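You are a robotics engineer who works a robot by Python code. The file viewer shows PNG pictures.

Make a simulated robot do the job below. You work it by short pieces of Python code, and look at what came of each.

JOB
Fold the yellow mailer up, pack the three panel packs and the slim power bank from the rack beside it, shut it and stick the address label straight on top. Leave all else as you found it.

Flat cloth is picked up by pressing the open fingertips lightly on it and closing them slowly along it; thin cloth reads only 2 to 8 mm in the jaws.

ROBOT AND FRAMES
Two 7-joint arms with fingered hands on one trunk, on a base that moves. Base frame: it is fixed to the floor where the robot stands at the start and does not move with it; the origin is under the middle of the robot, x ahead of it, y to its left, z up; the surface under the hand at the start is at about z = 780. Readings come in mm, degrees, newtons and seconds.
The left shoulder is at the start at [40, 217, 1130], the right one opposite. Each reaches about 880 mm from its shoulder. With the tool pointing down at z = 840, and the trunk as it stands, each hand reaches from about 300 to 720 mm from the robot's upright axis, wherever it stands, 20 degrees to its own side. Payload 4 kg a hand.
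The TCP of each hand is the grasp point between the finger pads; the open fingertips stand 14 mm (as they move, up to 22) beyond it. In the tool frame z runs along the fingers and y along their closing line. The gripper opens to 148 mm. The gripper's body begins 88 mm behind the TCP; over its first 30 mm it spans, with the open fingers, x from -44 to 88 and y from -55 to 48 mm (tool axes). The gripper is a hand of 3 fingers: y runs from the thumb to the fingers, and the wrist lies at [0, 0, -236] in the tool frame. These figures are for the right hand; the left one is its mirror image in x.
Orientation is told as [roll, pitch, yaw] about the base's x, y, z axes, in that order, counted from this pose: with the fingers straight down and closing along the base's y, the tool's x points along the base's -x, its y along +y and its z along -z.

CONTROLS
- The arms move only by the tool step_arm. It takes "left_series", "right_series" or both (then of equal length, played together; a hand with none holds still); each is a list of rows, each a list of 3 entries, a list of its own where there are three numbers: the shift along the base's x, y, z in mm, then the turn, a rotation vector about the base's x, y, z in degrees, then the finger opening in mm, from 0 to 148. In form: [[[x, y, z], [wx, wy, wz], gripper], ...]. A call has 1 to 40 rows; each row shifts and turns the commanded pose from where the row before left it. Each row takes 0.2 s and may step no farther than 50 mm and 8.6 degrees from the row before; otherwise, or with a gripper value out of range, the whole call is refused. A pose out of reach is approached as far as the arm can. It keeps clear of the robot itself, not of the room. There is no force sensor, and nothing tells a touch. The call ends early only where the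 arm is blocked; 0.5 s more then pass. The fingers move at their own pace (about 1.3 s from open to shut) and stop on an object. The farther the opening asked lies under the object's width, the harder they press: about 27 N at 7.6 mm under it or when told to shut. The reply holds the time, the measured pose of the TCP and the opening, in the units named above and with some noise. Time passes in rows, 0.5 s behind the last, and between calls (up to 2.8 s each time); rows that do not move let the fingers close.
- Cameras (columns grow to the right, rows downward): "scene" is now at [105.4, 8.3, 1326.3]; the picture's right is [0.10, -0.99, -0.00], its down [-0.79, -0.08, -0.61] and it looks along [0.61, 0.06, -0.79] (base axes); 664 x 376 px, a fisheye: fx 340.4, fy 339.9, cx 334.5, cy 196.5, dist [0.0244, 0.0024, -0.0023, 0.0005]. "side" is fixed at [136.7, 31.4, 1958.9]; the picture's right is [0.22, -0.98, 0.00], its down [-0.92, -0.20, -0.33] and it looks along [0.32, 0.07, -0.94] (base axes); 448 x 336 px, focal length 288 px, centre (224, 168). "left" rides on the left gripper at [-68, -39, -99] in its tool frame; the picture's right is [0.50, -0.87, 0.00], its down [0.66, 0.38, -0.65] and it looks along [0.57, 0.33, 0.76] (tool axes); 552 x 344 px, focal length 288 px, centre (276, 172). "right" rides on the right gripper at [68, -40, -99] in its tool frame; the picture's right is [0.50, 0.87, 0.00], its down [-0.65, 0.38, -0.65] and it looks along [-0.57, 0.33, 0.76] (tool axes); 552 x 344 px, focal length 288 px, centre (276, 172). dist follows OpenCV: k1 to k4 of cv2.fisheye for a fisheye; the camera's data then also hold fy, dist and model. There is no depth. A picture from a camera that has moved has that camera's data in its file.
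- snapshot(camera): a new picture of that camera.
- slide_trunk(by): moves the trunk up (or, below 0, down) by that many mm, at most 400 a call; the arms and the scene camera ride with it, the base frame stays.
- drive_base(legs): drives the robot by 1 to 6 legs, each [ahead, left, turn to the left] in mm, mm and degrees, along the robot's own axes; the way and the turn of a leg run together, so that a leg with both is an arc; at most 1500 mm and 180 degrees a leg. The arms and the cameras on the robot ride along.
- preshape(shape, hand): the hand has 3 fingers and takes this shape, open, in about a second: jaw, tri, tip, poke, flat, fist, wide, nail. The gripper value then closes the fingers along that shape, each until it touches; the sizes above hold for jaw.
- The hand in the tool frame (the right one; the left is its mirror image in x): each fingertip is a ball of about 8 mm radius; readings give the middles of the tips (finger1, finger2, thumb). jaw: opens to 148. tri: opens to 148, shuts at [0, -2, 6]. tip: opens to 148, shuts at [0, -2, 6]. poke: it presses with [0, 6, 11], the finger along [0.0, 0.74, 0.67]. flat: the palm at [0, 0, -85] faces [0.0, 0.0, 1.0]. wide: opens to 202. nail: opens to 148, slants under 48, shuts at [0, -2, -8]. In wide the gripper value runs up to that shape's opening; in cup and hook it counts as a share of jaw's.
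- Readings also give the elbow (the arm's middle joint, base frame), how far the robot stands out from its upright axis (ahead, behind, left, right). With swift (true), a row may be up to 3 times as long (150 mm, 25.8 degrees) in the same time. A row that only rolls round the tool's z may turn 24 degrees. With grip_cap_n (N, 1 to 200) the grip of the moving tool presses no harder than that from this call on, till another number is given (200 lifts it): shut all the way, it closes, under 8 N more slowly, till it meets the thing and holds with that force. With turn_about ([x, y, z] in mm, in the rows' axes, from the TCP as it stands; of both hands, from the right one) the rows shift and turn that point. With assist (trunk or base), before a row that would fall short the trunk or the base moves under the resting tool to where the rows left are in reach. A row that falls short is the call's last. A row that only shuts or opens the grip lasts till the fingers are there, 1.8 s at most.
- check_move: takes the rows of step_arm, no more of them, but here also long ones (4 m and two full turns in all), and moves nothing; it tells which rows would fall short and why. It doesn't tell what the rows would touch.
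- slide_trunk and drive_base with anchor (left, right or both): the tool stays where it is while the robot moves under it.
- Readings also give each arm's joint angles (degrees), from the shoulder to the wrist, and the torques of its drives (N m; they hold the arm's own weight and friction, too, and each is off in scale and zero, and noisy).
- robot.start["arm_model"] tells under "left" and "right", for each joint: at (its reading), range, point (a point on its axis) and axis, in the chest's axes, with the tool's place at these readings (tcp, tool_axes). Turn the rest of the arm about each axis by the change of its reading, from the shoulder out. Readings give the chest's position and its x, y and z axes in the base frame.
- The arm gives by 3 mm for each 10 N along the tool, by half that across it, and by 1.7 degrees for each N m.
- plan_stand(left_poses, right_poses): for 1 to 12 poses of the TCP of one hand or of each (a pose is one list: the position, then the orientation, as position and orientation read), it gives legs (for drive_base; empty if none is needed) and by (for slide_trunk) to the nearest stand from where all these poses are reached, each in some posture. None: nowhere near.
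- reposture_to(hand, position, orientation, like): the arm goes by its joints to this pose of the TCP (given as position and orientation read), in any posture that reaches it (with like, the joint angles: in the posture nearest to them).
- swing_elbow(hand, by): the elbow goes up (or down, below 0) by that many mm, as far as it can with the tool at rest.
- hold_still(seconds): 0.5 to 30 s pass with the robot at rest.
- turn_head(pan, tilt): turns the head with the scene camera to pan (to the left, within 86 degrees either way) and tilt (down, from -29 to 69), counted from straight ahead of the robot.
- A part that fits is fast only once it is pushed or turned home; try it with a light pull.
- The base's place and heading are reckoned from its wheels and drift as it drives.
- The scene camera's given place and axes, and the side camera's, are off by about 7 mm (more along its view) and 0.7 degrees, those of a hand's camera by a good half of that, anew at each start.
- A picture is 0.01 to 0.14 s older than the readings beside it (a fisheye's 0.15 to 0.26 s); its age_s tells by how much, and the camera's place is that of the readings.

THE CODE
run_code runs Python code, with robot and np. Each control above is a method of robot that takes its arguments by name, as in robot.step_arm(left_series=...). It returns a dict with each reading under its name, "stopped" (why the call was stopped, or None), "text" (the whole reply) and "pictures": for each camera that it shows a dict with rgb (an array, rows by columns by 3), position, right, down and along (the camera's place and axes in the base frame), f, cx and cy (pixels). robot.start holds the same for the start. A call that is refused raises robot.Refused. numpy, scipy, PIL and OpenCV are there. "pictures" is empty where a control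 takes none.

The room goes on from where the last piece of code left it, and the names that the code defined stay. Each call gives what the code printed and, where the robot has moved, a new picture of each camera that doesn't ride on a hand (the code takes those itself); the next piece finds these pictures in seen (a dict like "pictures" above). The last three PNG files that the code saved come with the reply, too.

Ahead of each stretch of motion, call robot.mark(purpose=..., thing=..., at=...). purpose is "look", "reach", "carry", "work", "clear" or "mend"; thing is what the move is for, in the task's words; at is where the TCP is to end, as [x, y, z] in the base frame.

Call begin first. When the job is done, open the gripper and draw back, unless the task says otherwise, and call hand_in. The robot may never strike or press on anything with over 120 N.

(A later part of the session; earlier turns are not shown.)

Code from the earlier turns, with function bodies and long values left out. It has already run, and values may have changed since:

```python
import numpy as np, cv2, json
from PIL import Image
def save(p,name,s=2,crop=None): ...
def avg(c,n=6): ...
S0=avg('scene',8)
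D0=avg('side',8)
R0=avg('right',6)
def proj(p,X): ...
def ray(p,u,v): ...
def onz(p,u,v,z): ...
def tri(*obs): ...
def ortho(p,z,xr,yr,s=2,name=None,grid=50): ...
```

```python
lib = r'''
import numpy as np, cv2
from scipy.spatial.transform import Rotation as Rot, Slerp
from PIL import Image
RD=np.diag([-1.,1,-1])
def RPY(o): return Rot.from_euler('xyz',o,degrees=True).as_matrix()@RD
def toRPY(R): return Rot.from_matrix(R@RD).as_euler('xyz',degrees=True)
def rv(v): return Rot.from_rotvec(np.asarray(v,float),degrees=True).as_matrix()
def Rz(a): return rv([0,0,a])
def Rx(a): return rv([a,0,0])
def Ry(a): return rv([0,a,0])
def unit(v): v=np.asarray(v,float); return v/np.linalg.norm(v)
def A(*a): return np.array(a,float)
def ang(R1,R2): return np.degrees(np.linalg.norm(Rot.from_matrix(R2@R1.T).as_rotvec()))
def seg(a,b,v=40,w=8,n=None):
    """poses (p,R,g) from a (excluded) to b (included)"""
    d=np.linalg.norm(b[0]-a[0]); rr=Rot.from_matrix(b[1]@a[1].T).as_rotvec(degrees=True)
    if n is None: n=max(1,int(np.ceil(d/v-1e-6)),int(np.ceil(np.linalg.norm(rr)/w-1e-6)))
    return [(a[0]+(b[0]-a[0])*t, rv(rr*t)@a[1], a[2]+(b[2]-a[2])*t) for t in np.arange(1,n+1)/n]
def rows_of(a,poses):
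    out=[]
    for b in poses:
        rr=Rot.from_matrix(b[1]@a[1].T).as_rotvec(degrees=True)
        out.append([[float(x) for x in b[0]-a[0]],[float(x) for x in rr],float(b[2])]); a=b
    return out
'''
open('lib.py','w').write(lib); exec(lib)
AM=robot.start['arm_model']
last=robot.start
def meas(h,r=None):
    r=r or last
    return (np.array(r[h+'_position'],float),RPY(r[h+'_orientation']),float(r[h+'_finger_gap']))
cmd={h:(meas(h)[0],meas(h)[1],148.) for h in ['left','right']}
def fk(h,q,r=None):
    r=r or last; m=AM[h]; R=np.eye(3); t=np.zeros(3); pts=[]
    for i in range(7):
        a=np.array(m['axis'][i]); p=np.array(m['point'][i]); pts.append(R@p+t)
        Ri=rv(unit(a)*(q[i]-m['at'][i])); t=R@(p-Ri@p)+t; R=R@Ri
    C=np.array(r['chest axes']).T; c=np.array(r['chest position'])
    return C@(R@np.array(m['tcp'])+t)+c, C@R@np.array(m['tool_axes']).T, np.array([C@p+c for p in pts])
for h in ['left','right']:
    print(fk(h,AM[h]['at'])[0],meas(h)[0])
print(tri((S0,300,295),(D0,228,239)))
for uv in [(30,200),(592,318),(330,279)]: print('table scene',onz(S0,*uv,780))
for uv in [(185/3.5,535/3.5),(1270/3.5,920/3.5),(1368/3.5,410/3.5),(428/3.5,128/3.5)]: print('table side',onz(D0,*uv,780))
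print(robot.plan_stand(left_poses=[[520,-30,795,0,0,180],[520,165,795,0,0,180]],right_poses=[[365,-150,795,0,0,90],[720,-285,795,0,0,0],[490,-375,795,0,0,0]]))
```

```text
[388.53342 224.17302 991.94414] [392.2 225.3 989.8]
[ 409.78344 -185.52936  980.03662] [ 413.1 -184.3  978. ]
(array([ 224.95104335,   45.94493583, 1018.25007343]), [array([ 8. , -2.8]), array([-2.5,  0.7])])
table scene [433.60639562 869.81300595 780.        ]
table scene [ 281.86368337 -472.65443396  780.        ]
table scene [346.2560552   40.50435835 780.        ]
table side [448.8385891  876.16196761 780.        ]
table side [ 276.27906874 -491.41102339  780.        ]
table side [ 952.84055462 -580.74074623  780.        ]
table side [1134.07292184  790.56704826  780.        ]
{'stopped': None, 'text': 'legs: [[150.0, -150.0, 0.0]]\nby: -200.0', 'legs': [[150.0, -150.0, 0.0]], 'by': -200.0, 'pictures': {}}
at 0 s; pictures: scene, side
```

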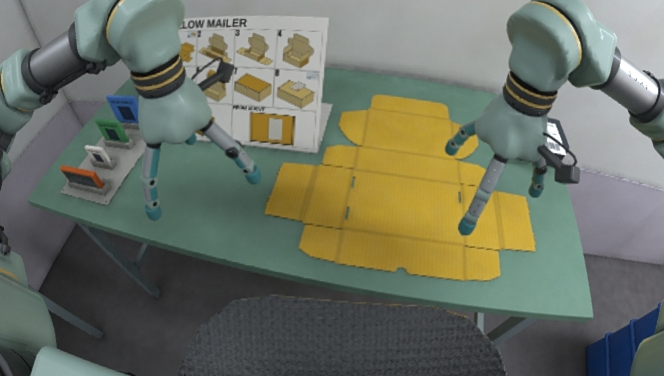

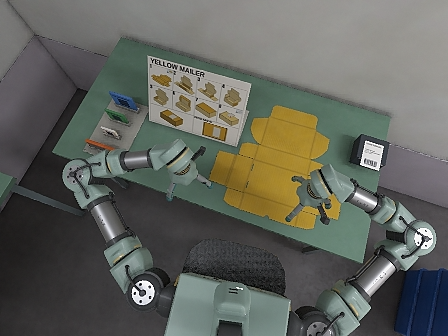

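```python
def chk(h,poses,start=None):
    a=start or cmd[h]
    r=robot.check_move(**{h+'_series':rows_of(a,poses)})
    return r['text']
def via(a,b):  # split big turns
    return seg(a,b,v=400,w=60)
for cx in [470]:
    for h,p,o in [('right',[cx-135,-60,790],[0,0,90]),('right',[cx-135,-60,790],[0,0,0]),('right',[cx+200,-150,790],[0,0,0]),('right',[cx,-260,790],[0,0,0]),('left',[cx+20,70,790],[-20,0,0]),('left',[cx,-70,860],[0,0,90])]:
        print(h,p,o,chk(h,via(cmd[h],(np.array(p,float),RPY(o),30))))
```

```text
right [335, -60, 790] [0, 0, 90] every row is in reach
right fingertips at the last pose, as now bent (base frame): [[293.0, -130.0, 785.0], [293.0, 12.0, 785.0], [416.0, -59.0, 785.0]]
right [335, -60, 790] [0, 0, 0] every row is in reach
right fingertips at the last pose, as now bent (base frame): [[263.0, -18.0, 785.0], [405.0, -18.0, 785.0], [334.0, -141.0, 785.0]]
right [670, -150, 790] [0, 0, 0] every row is in reach
right fingertips at the last pose, as now bent (base frame): [[598.0, -108.0, 785.0], [740.0, -108.0, 785.0], [669.0, -231.0, 785.0]]
right [470, -260, 790] [0, 0, 0] every row is in reach
right fingertips at the last pose, as now bent (base frame): [[398.0, -218.0, 785.0], [540.0, -218.0, 785.0], [469.0, -341.0, 785.0]]
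left [490, 70, 790] [-20, 0, 0] every row is in reach
left fingertips at the last pose, as now bent (base frame): [[560.0, 107.0, 772.0], [418.0, 107.0, 771.0], [488.0, -8.0, 814.0]]
left [470, -70, 860] [0, 0, 90] every row is in reach
left fingertips at the last pose, as now bent (base frame): [[428.0, 2.0, 855.0], [427.0, -140.0, 855.0], [551.0, -69.0, 855.0]]
at 0 s; pictures: scene, side
```

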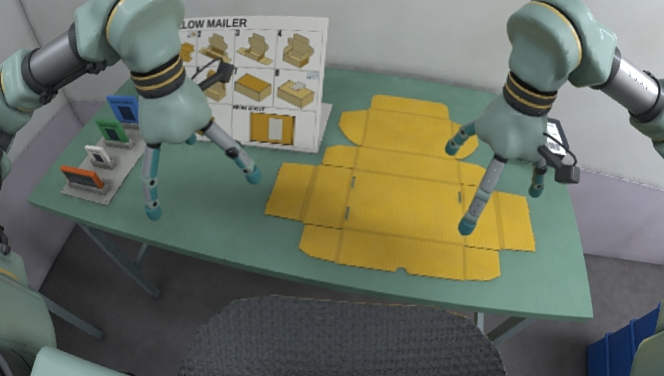

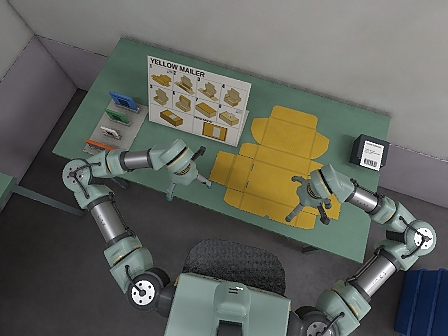

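```python
robot.mark(purpose='reach',thing='yellow mailer',at=[380,-150,800])
last=robot.drive_base(legs=[[42,-72,-4.2]])
print(last['text'])
last=robot.preshape(shape='nail',hand='right')
print(last['text'])
def sync(h,g=None):
    m=meas(h); cmd[h]=(m[0],m[1],cmd[h][2] if g is None else g)
sync('left');sync('right')
S1=avg('scene',4); R1=avg('right',4); L1=avg('left',3)
save(R1,'a.png',2)
```

```text
time_s: 1.9
left_position: [445.7, 124.2, 990.4]
left_orientation: [-0.1, 0.1, -4.2]
left_finger_gap: 147.7
left_shape: jaw
left_fingertips: [[-70.5, 40.6, 6.3], [70.6, 41.7, 5.6], [-0.1, -81.8, 5.5]]
left_joint angles: [96.6, 50.8, -77.9, 124.5, -121.8, 127.0, -59.5]
left_joint torques: [12.8, -0.87, 6.45, -1.59, -0.05, -0.17, -0.08]
left_elbow: [363.9, 383.1, 1165.6]
right_position: [437.8, -284.4, 978.3]
right_orientation: [-0.1, 0.0, -4.2]
right_finger_gap: 147.8
right_shape: jaw
right_fingertips: [[70.9, 40.9, 5.8], [-70.7, 40.6, 6.1], [-0.5, -81.6, 6.4]]
right_joint angles: [92.2, 42.6, -75.4, 120.3, -126.9, 129.3, 122.4]
right_joint torques: [13.77, 0.11, 5.75, -0.86, -0.19, 0.09, -0.23]
right_elbow: [332.3, -537.8, 1148.8]
trunk travel left (down, up): [-300.0, 206.0]
robot x, y, heading: [38.4, -71.8, -4.1]
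stands out: [495.0, 276.0, 551.0, 512.0]
chest position: [44.3, -72.5, 1128.9]
chest axes: [[0.9973, -0.0734, -0.0036], [0.0734, 0.9973, -0.0011], [0.0037, 0.0008, 1.0]]
head pan, tilt: [5.7, 51.9]
time_s: 2.8
left_position: [447.6, 123.9, 988.6]
left_orientation: [0.0, 0.1, -4.2]
left_finger_gap: 147.7
left_shape: jaw
left_fingertips: [[-70.5, 40.6, 6.3], [70.6, 41.7, 5.6], [-0.1, -81.8, 5.5]]
left_joint angles: [96.6, 50.8, -77.9, 124.5, -121.8, 127.0, -59.6]
left_joint torques: [13.19, -1.16, 6.49, -1.35, 0.0, -0.09, 0.05]
left_elbow: [366.3, 385.4, 1168.2]
right_position: [438.0, -286.4, 978.0]
right_orientation: [-0.1, 0.0, -4.2]
right_finger_gap: 147.8
right_shape: nail
right_fingertips: [[70.9, 40.9, 5.8], [-70.7, 40.6, 6.1], [-0.5, -81.6, 6.4]]
right_joint angles: [92.2, 42.6, -75.4, 120.3, -127.0, 129.3, 122.4]
right_joint torques: [13.51, 0.82, 5.69, -0.69, -0.03, 0.05, -0.17]
right_elbow: [332.3, -537.8, 1148.8]
trunk travel left (down, up): [-300.0, 206.0]
robot x, y, heading: [38.4, -71.8, -4.1]
stands out: [496.0, 276.0, 550.0, 513.0]
chest position: [44.5, -72.1, 1129.4]
chest axes: [[0.9973, -0.0735, -0.0043], [0.0735, 0.9973, -0.0002], [0.0043, -0.0002, 1.0]]
head pan, tilt: [5.7, 51.9]
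at 3 s; pictures: scene, side, a.png
```

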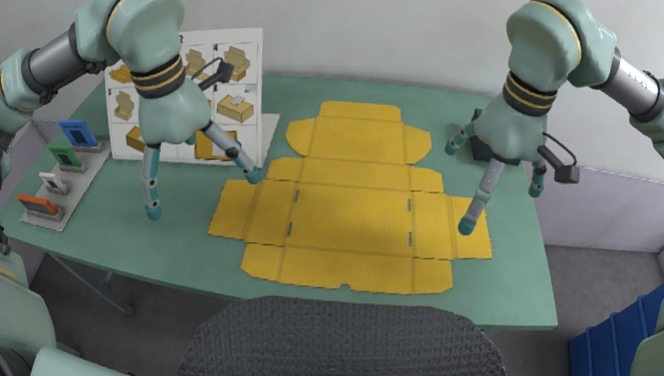

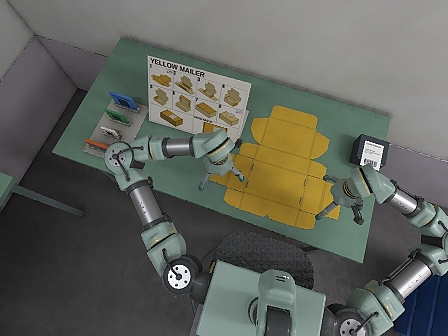

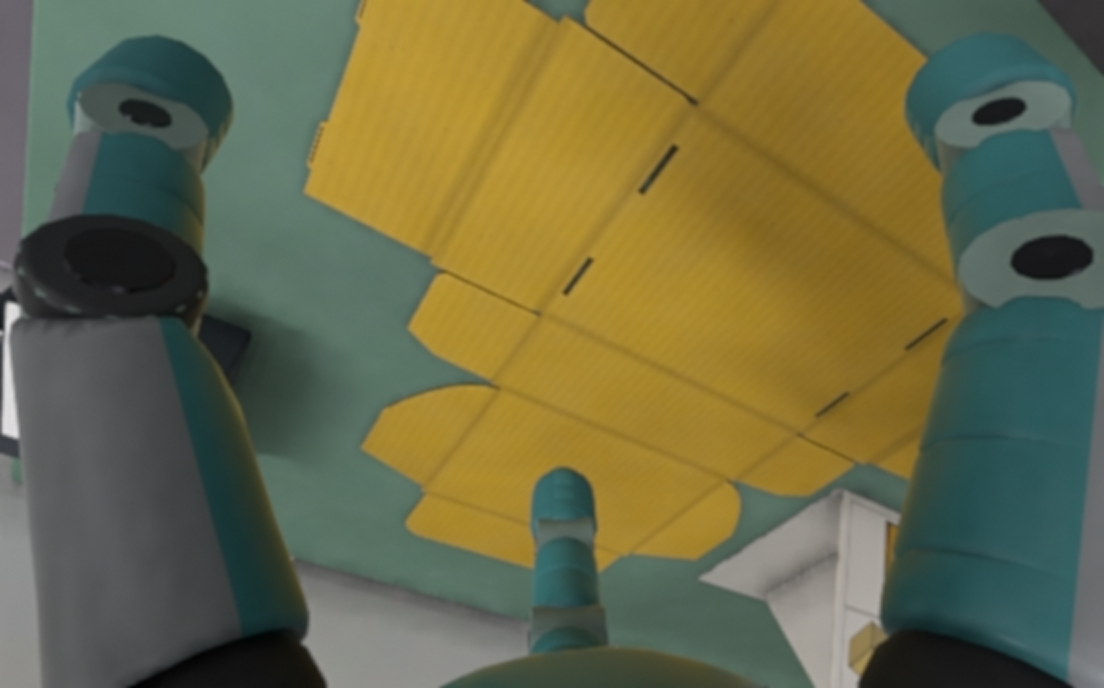

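```python
def go(left=None,right=None,cap=None,verbose=True,**kw):
    """left/right: lists of poses; runs them in chunks of <=40 rows"""
    global last
    ser={h:list(p) for h,p in (('left',left),('right',right)) if p}
    n=max(len(p) for p in ser.values())
    for h in ser: ser[h]+= [ser[h][-1]]*(n-len(ser[h]))
    for i in range(0,n,40):
        args={h+'_series':rows_of(cmd[h],ser[h][i:i+40]) for h in ser}
        if cap is not None: args['grip_cap_n']=cap
        last=robot.step_arm(**args,**kw)
        for h in ser: cmd[h]=ser[h][i:i+40][-1]
        if last['stopped']:
            print('STOPPED',last['stopped']); print(last['text'])
            for h in ser: sync(h)
            return False
    if verbose:
        for h in ser: show(h)
    return True
def show(h):
    m=meas(h)
    print(h,'t',last['time_s'],'pos',m[0],'err',np.round(m[0]-cmd[h][0],1),'rpy',last[h+'_orientation'],'dang %.1f'%ang(m[1],cmd[h][1]),'gap',m[2],'tips',last[h+'_fingertips'],'q',last[h+'_joint angles'])
def P_(p,o,g): return (np.array(p,float),RPY(o) if len(np.shape(o))==1 else o,float(g))
def tips(h,r=None):
    r=r or last; m=meas(h,r); return np.array(r[h+'_fingertips'])@m[1].T+m[0]
YB=-4.4
robot.mark(purpose='reach',thing='yellow mailer',at=[385,-160,845])
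Rl=Rz(YB)@Rx(-20)@RD
Rr=Rz(YB+30)@RD
l=seg(cmd['left'],(A(525,-30,845),Rl,30.),n=7)
r=seg(cmd['right'],(A(383,-160,845),Rr,36.),n=7)
go(l,r)
print(last['pictures'].keys())
r_=robot.snapshot(camera='right'); print(r_.keys())
R2=avg('right',4);L2=avg('left',4);S2=avg('scene',4)
save(R2,'a.png',2.5);save(L2,'b.png',2);save(S2,'c.png',2)
```

```text
left t 5.5 pos [523.9 -30.4 845.8] err [-1.1 -0.4  0.8] rpy [-20.0, -0.2, -4.4] dang 0.2 gap 28.9 tips [[-19.7, 11.7, 6.9], [20.0, 11.6, 6.2], [-0.3, -23.2, 6.1]] q [70.4, 34.6, -72.9, 105.2, -126.2, 97.2, -52.7]
right t 5.5 pos [ 382.  -159.2  845.8] err [-1.   0.8  0.8] rpy [0.2, 0.3, 25.5] dang 0.4 gap 35.6 tips [[23.1, 13.0, -9.3], [-23.5, 13.3, -8.3], [0.4, -27.1, -7.9]] q [77.9, 24.1, -86.0, 128.1, -139.2, 118.1, 123.6]
dict_keys([])
dict_keys(['stopped', 'text', 'taken', 'pictures'])
at 6 s; pictures: scene, side, a.png, b.png, c.png
```

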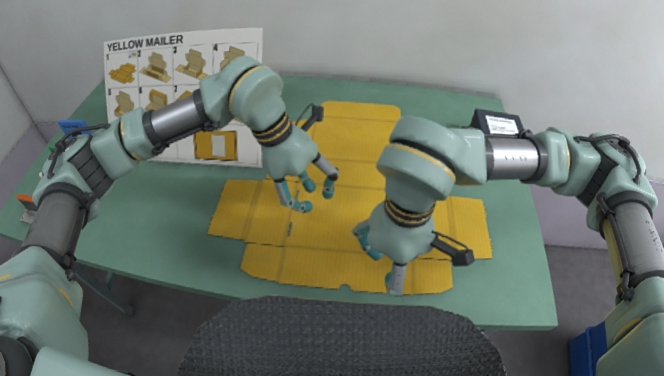

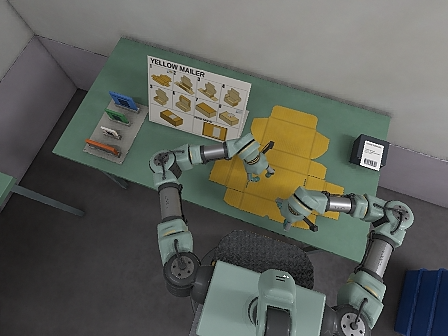

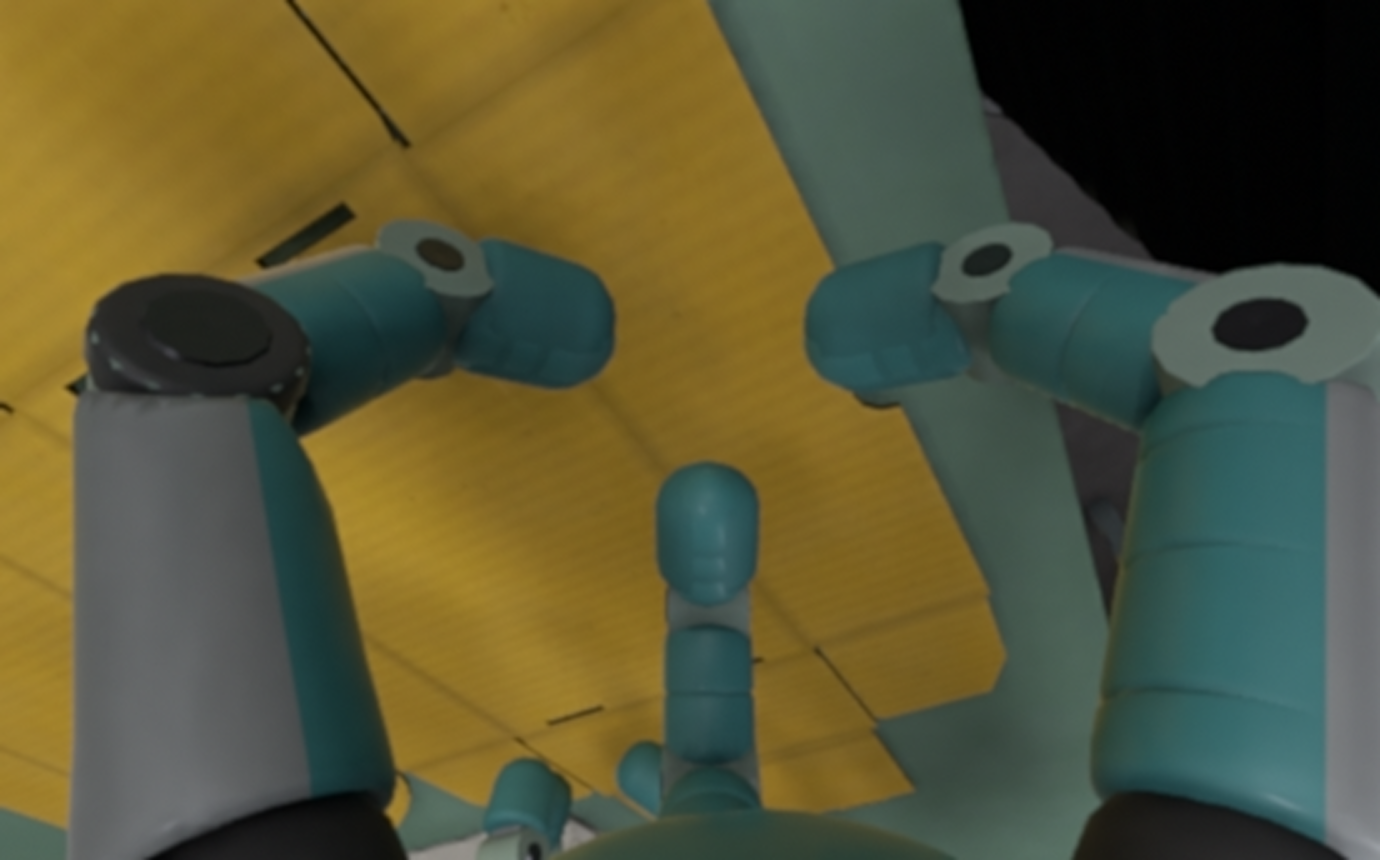

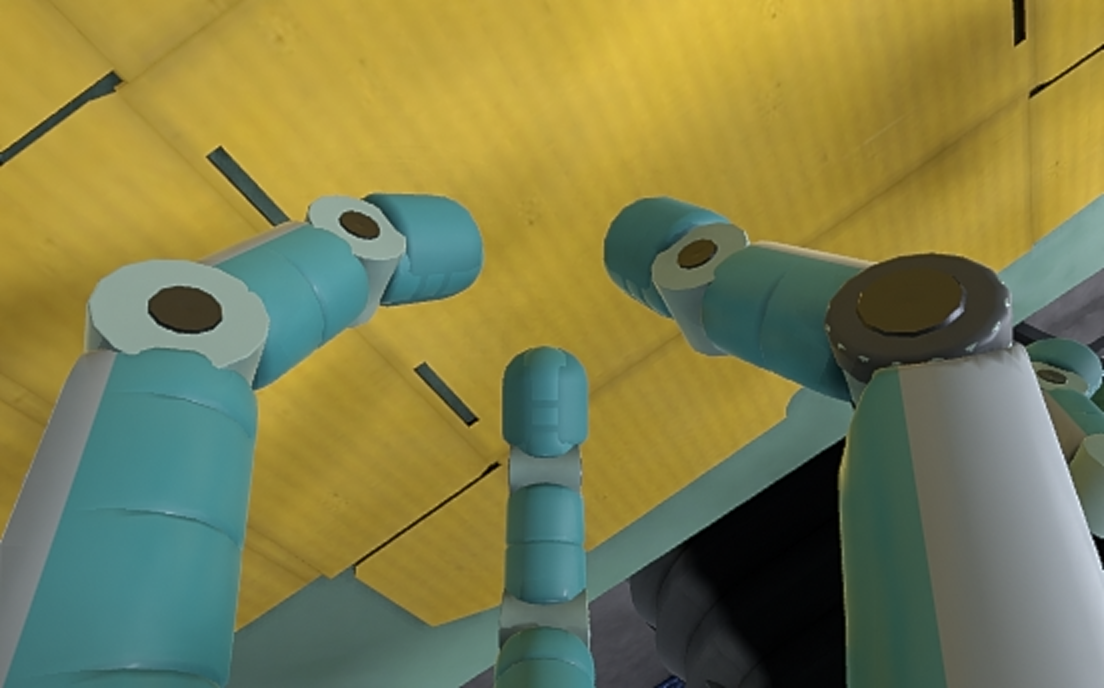

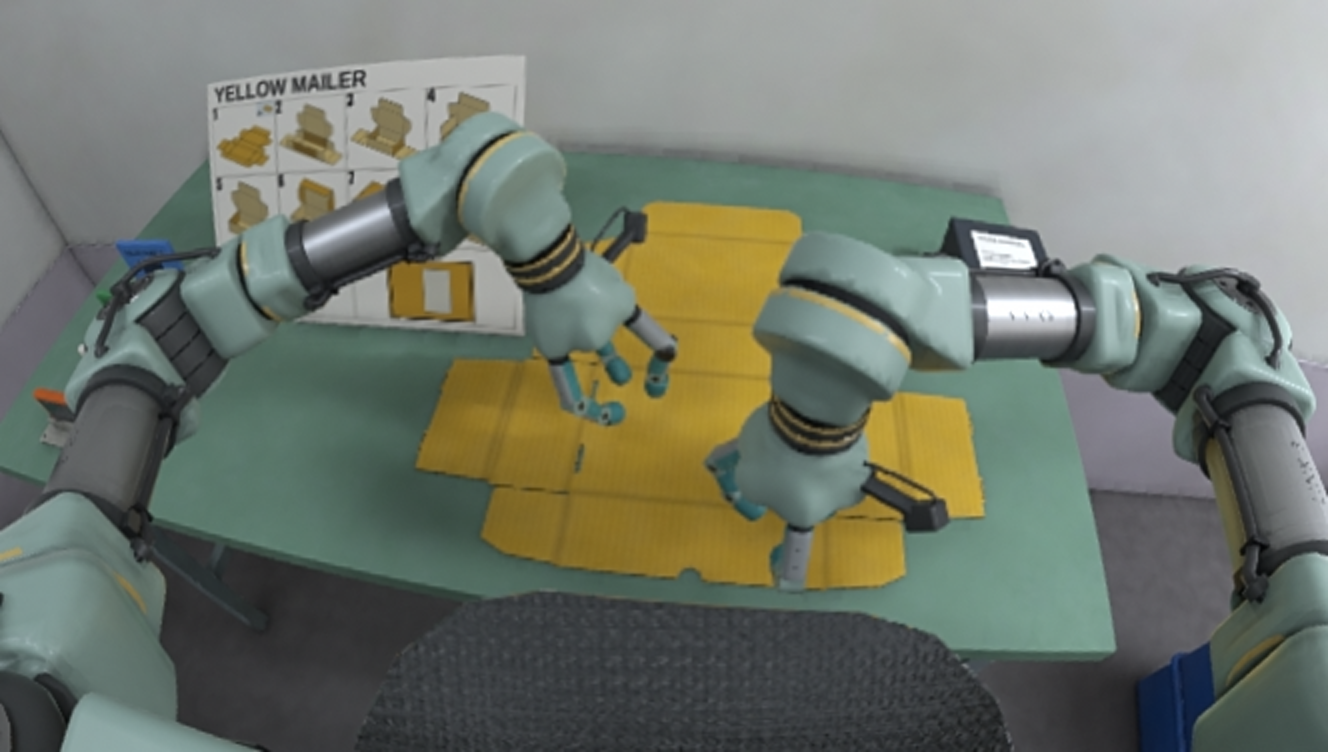

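```python
CAMT={'right':(A(68,-40,-99),A(.5,.866,0),A(-.655,.378,-.654),A(-.566,.327,.757)),'left':(A(-68,-39,-99),A(.5,-.866,0),A(.655,.378,-.654),A(.566,.327,.757))}
def draw(p,name,s=2,crop=None,pts=[],balls=[],lines=[],grid=0):
    im=np.asarray(p['rgb']); x0=y0=0
    if crop: im=im[crop[1]:crop[3],crop[0]:crop[2]]; x0,y0=crop[:2]
    im=cv2.resize(im,None,fx=s,fy=s,interpolation=cv2.INTER_CUBIC).copy()
    T=lambda uv:(int(round(((uv[0]-x0)*s-0.5)*16)),int(round(((uv[1]-y0)*s-0.5)*16)))
    for X in pts: cv2.circle(im,T(proj(p,X)),40,(255,0,0),-1,cv2.LINE_AA,4)
    for X in balls:
        d=unit(X-p['position']); a=unit(np.cross(d,[0.1,0.2,1])); b=np.cross(d,a)
        c=[T(proj(p,X+8*(a*np.cos(t)+b*np.sin(t)))) for t in np.linspace(0,2*np.pi,30)]
        cv2.polylines(im,[np.array(c)],True,(255,0,0),1,cv2.LINE_AA,4)
    for L in lines:
        L=np.asarray(L,float); Q=np.concatenate([np.linspace(L[i],L[i+1],12) for i in range(len(L)-1)])
        ok=((Q-p['position'])@np.asarray(p['along']))>15
        c=[T(np.clip(q,-2000,3000)) for q in proj(p,Q[ok])]
        if len(c)>1: cv2.polylines(im,[np.array(c)],False,(255,0,255),1,cv2.LINE_AA,4)
    if grid:
        for u in range(0,700,grid):
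            if 0<=(u-x0)*s<im.shape[1]: cv2.putText(im,str(u),(int((u-x0)*s)+2,12),0,0.4,(255,255,255),1); cv2.line(im,(int((u-x0)*s),0),(int((u-x0)*s),8),(255,255,255),1)
            if 0<=(u-y0)*s<im.shape[0]: cv2.putText(im,str(u),(10,int((u-y0)*s)+4),0,0.4,(255,255,255),1); cv2.line(im,(0,int((u-y0)*s)),(8,int((u-y0)*s)),(255,255,255),1)
    if name: Image.fromarray(im).save(name)
    return im
def tips_from_cam(p,h,tt):
    c,r_,d_,a_=CAMT[h]; Rc=np.array([p['right'],p['down'],p['along']]).T@np.array([r_,d_,a_])
    return (np.array(tt)-c)@Rc.T+p['position']
print(R2['position'],L2['position'],r_['taken'])
TT2={h:last[h+'_fingertips'] for h in cmd}; TW2={h:(np.array(TT2[h])@cmd[h][1].T+cmd[h][0]) for h in cmd}
draw(R2,'a.png',3,balls=tips_from_cam(R2,'right',TT2['right']))
draw(L2,'b.png',3,balls=tips_from_cam(L2,'left',TT2['left']))
draw(S2,'c.png',6,crop=(230,150,480,310),balls=list(tips('left'))+list(tips('right')));
```

```text
[ 336.  -226.2  944.2] [591.  -39.  953.1]
at 6 s; pictures: a.png, b.png, c.png
```

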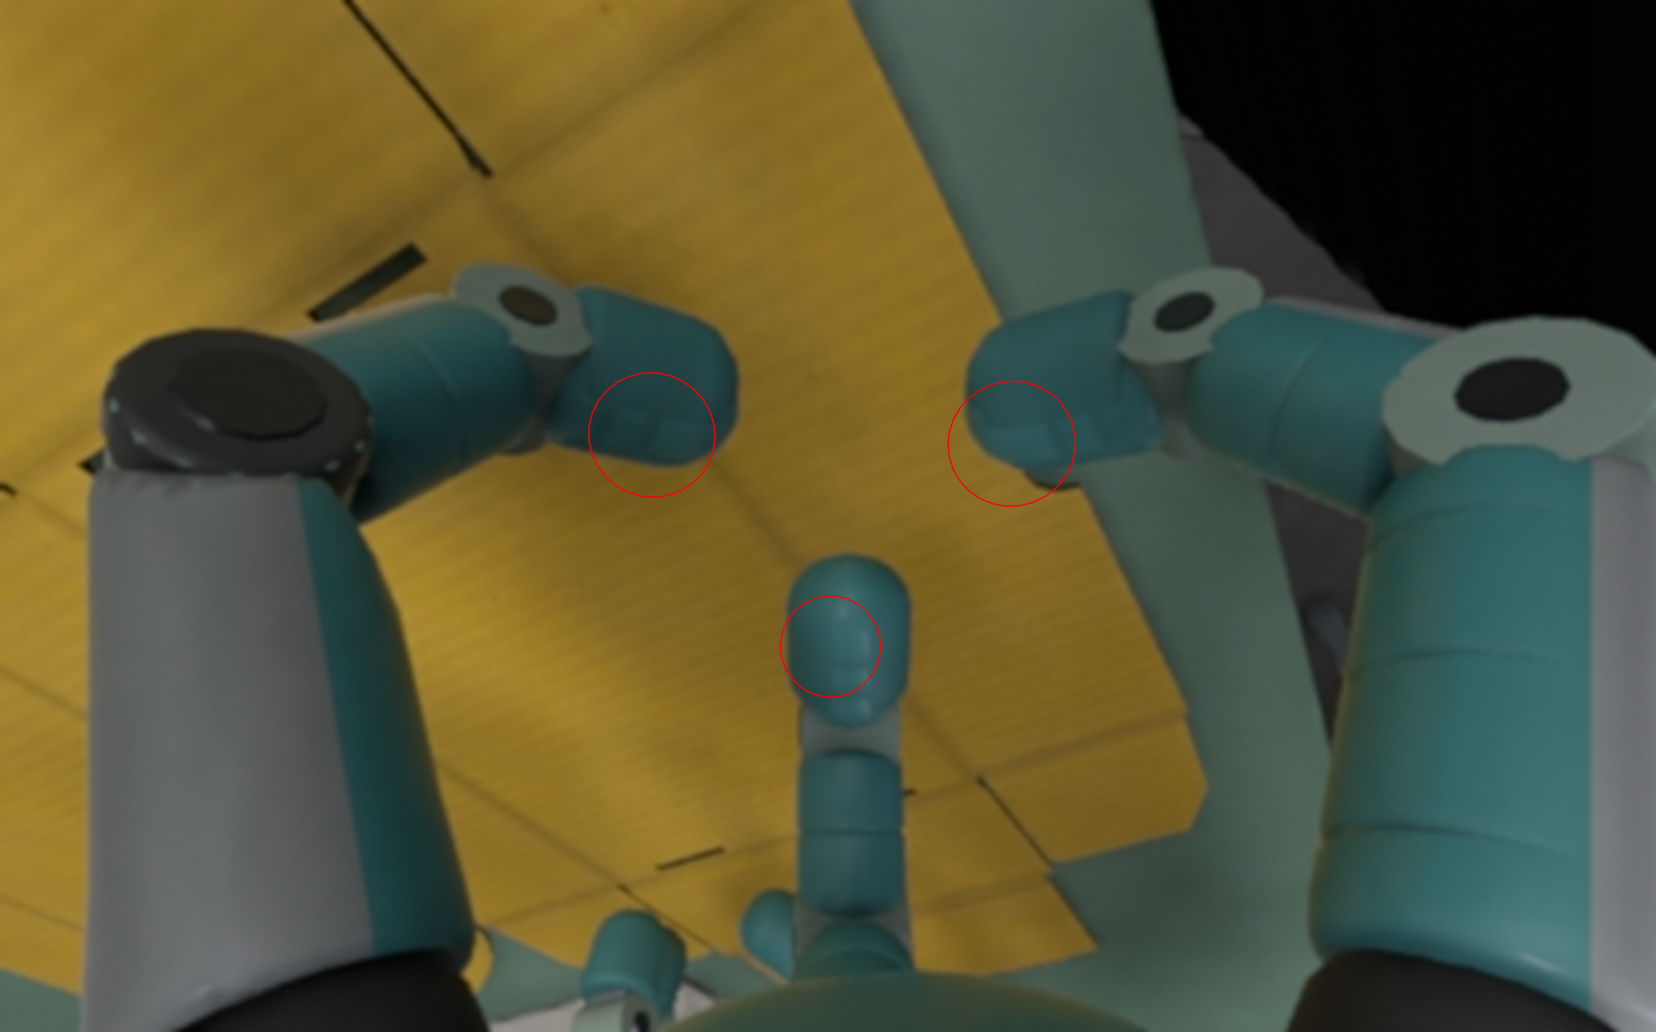

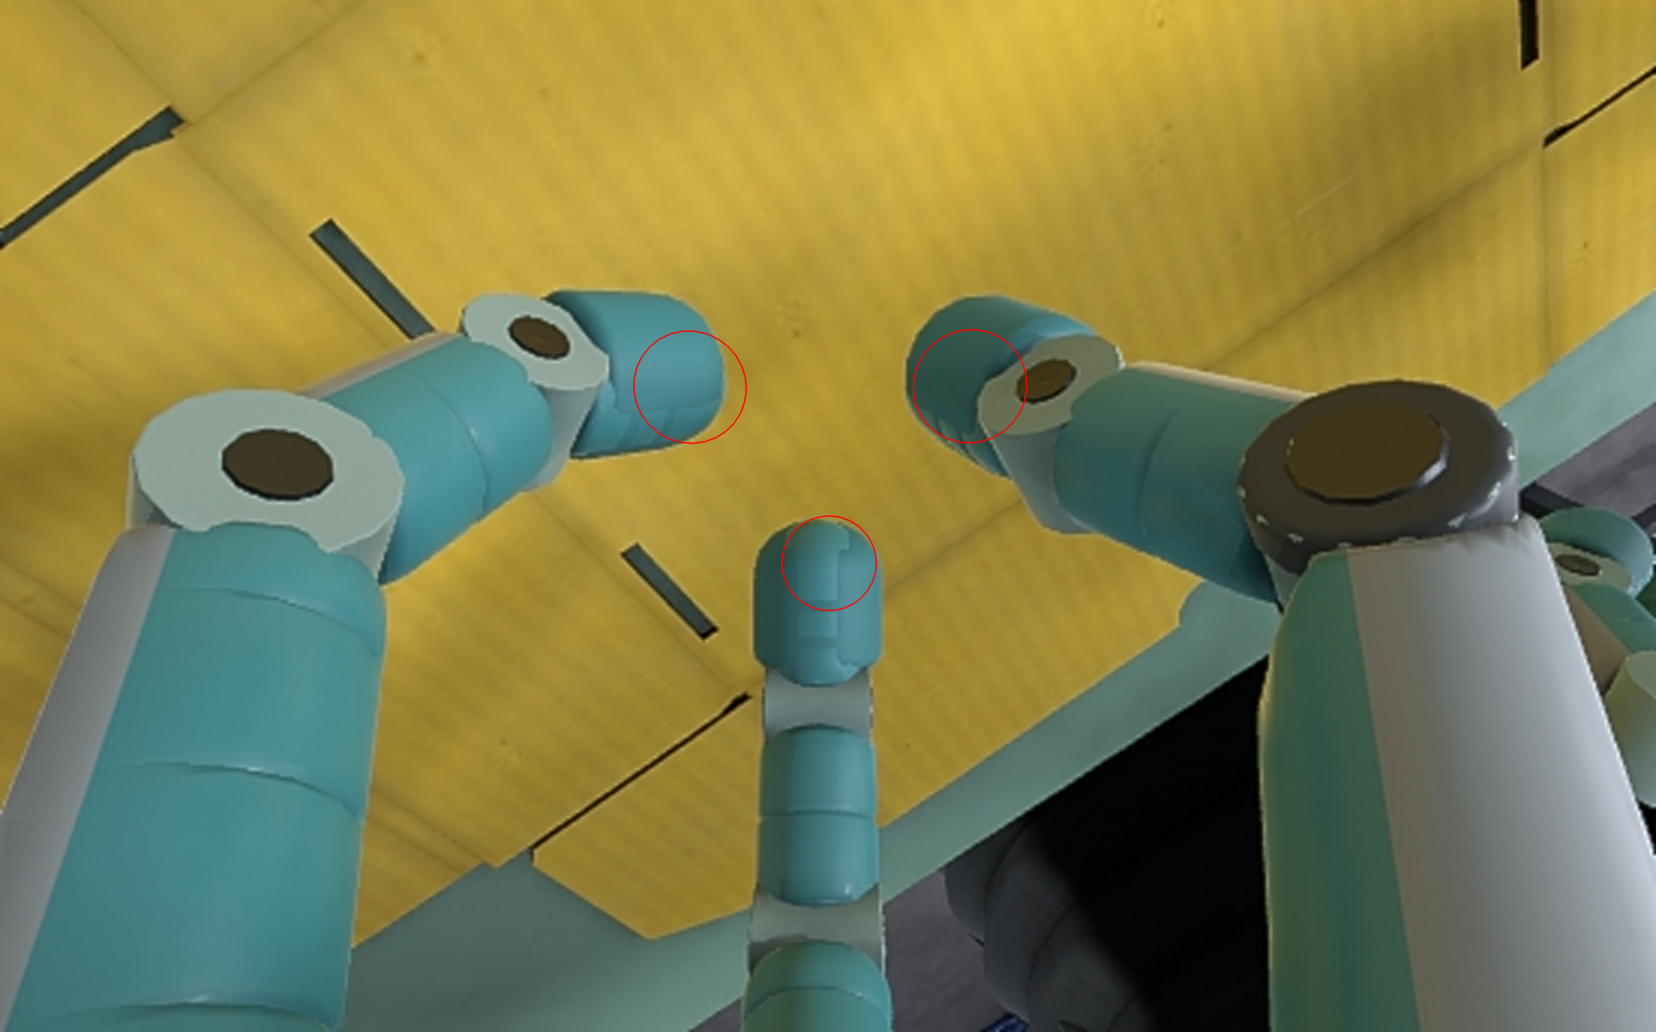

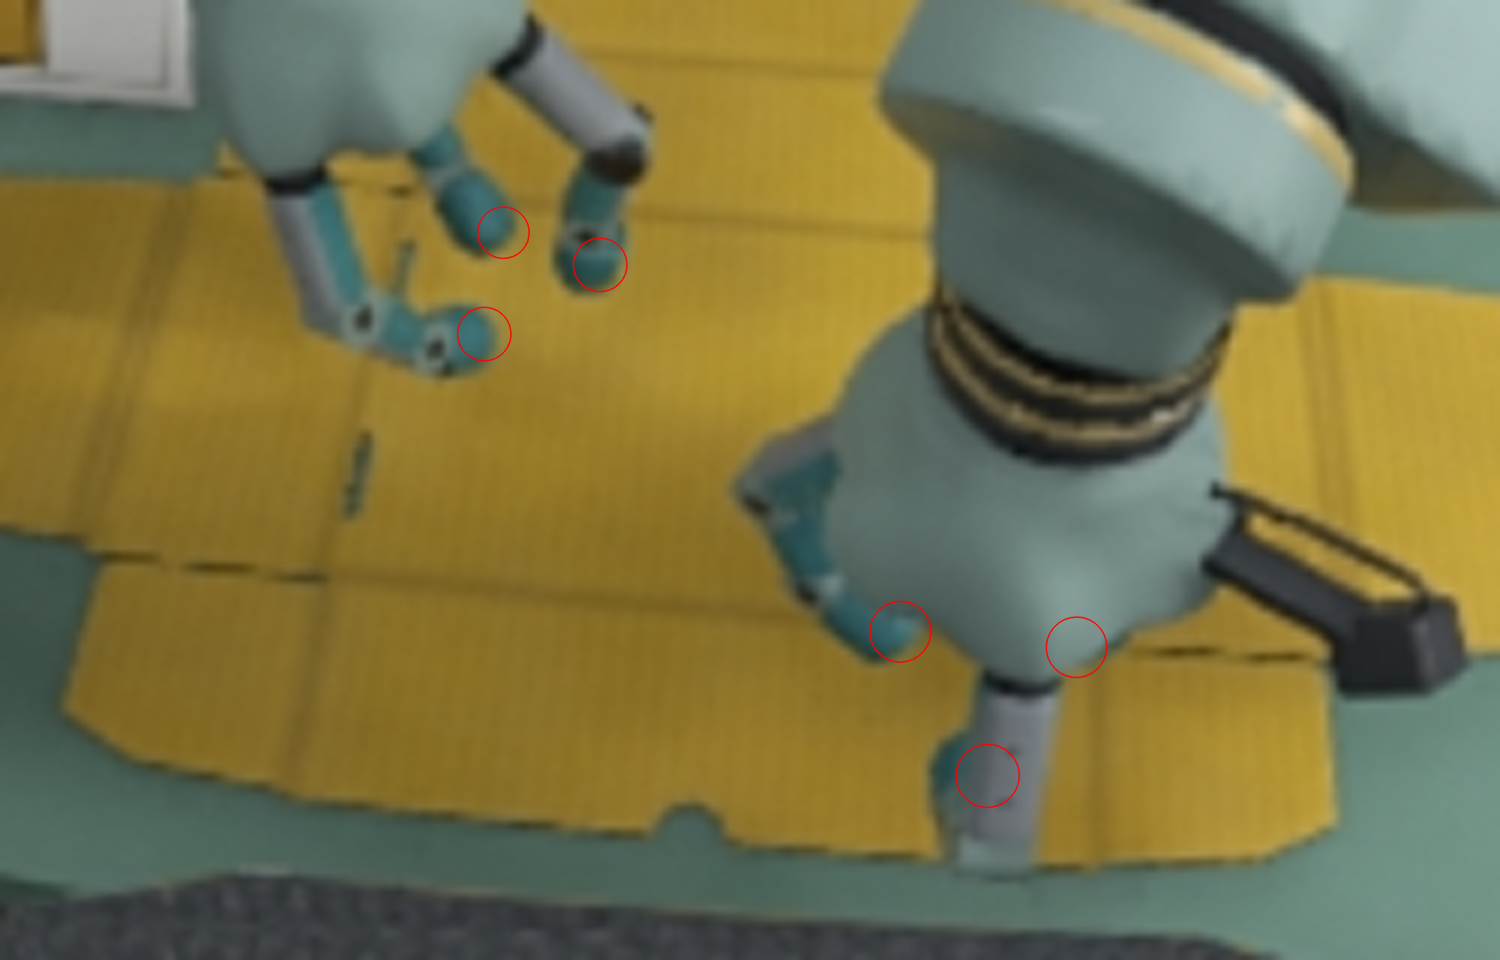

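```python
D1=avg('side',4)
draw(S1,'a.png',5,crop=(200,90,510,300))
draw(S0,'b.png',5,crop=(255,85,545,290))
draw(D0,'c.png',10,crop=(200,100,350,235));
```

```text
at 6 s; pictures: a.png, b.png, c.png
```

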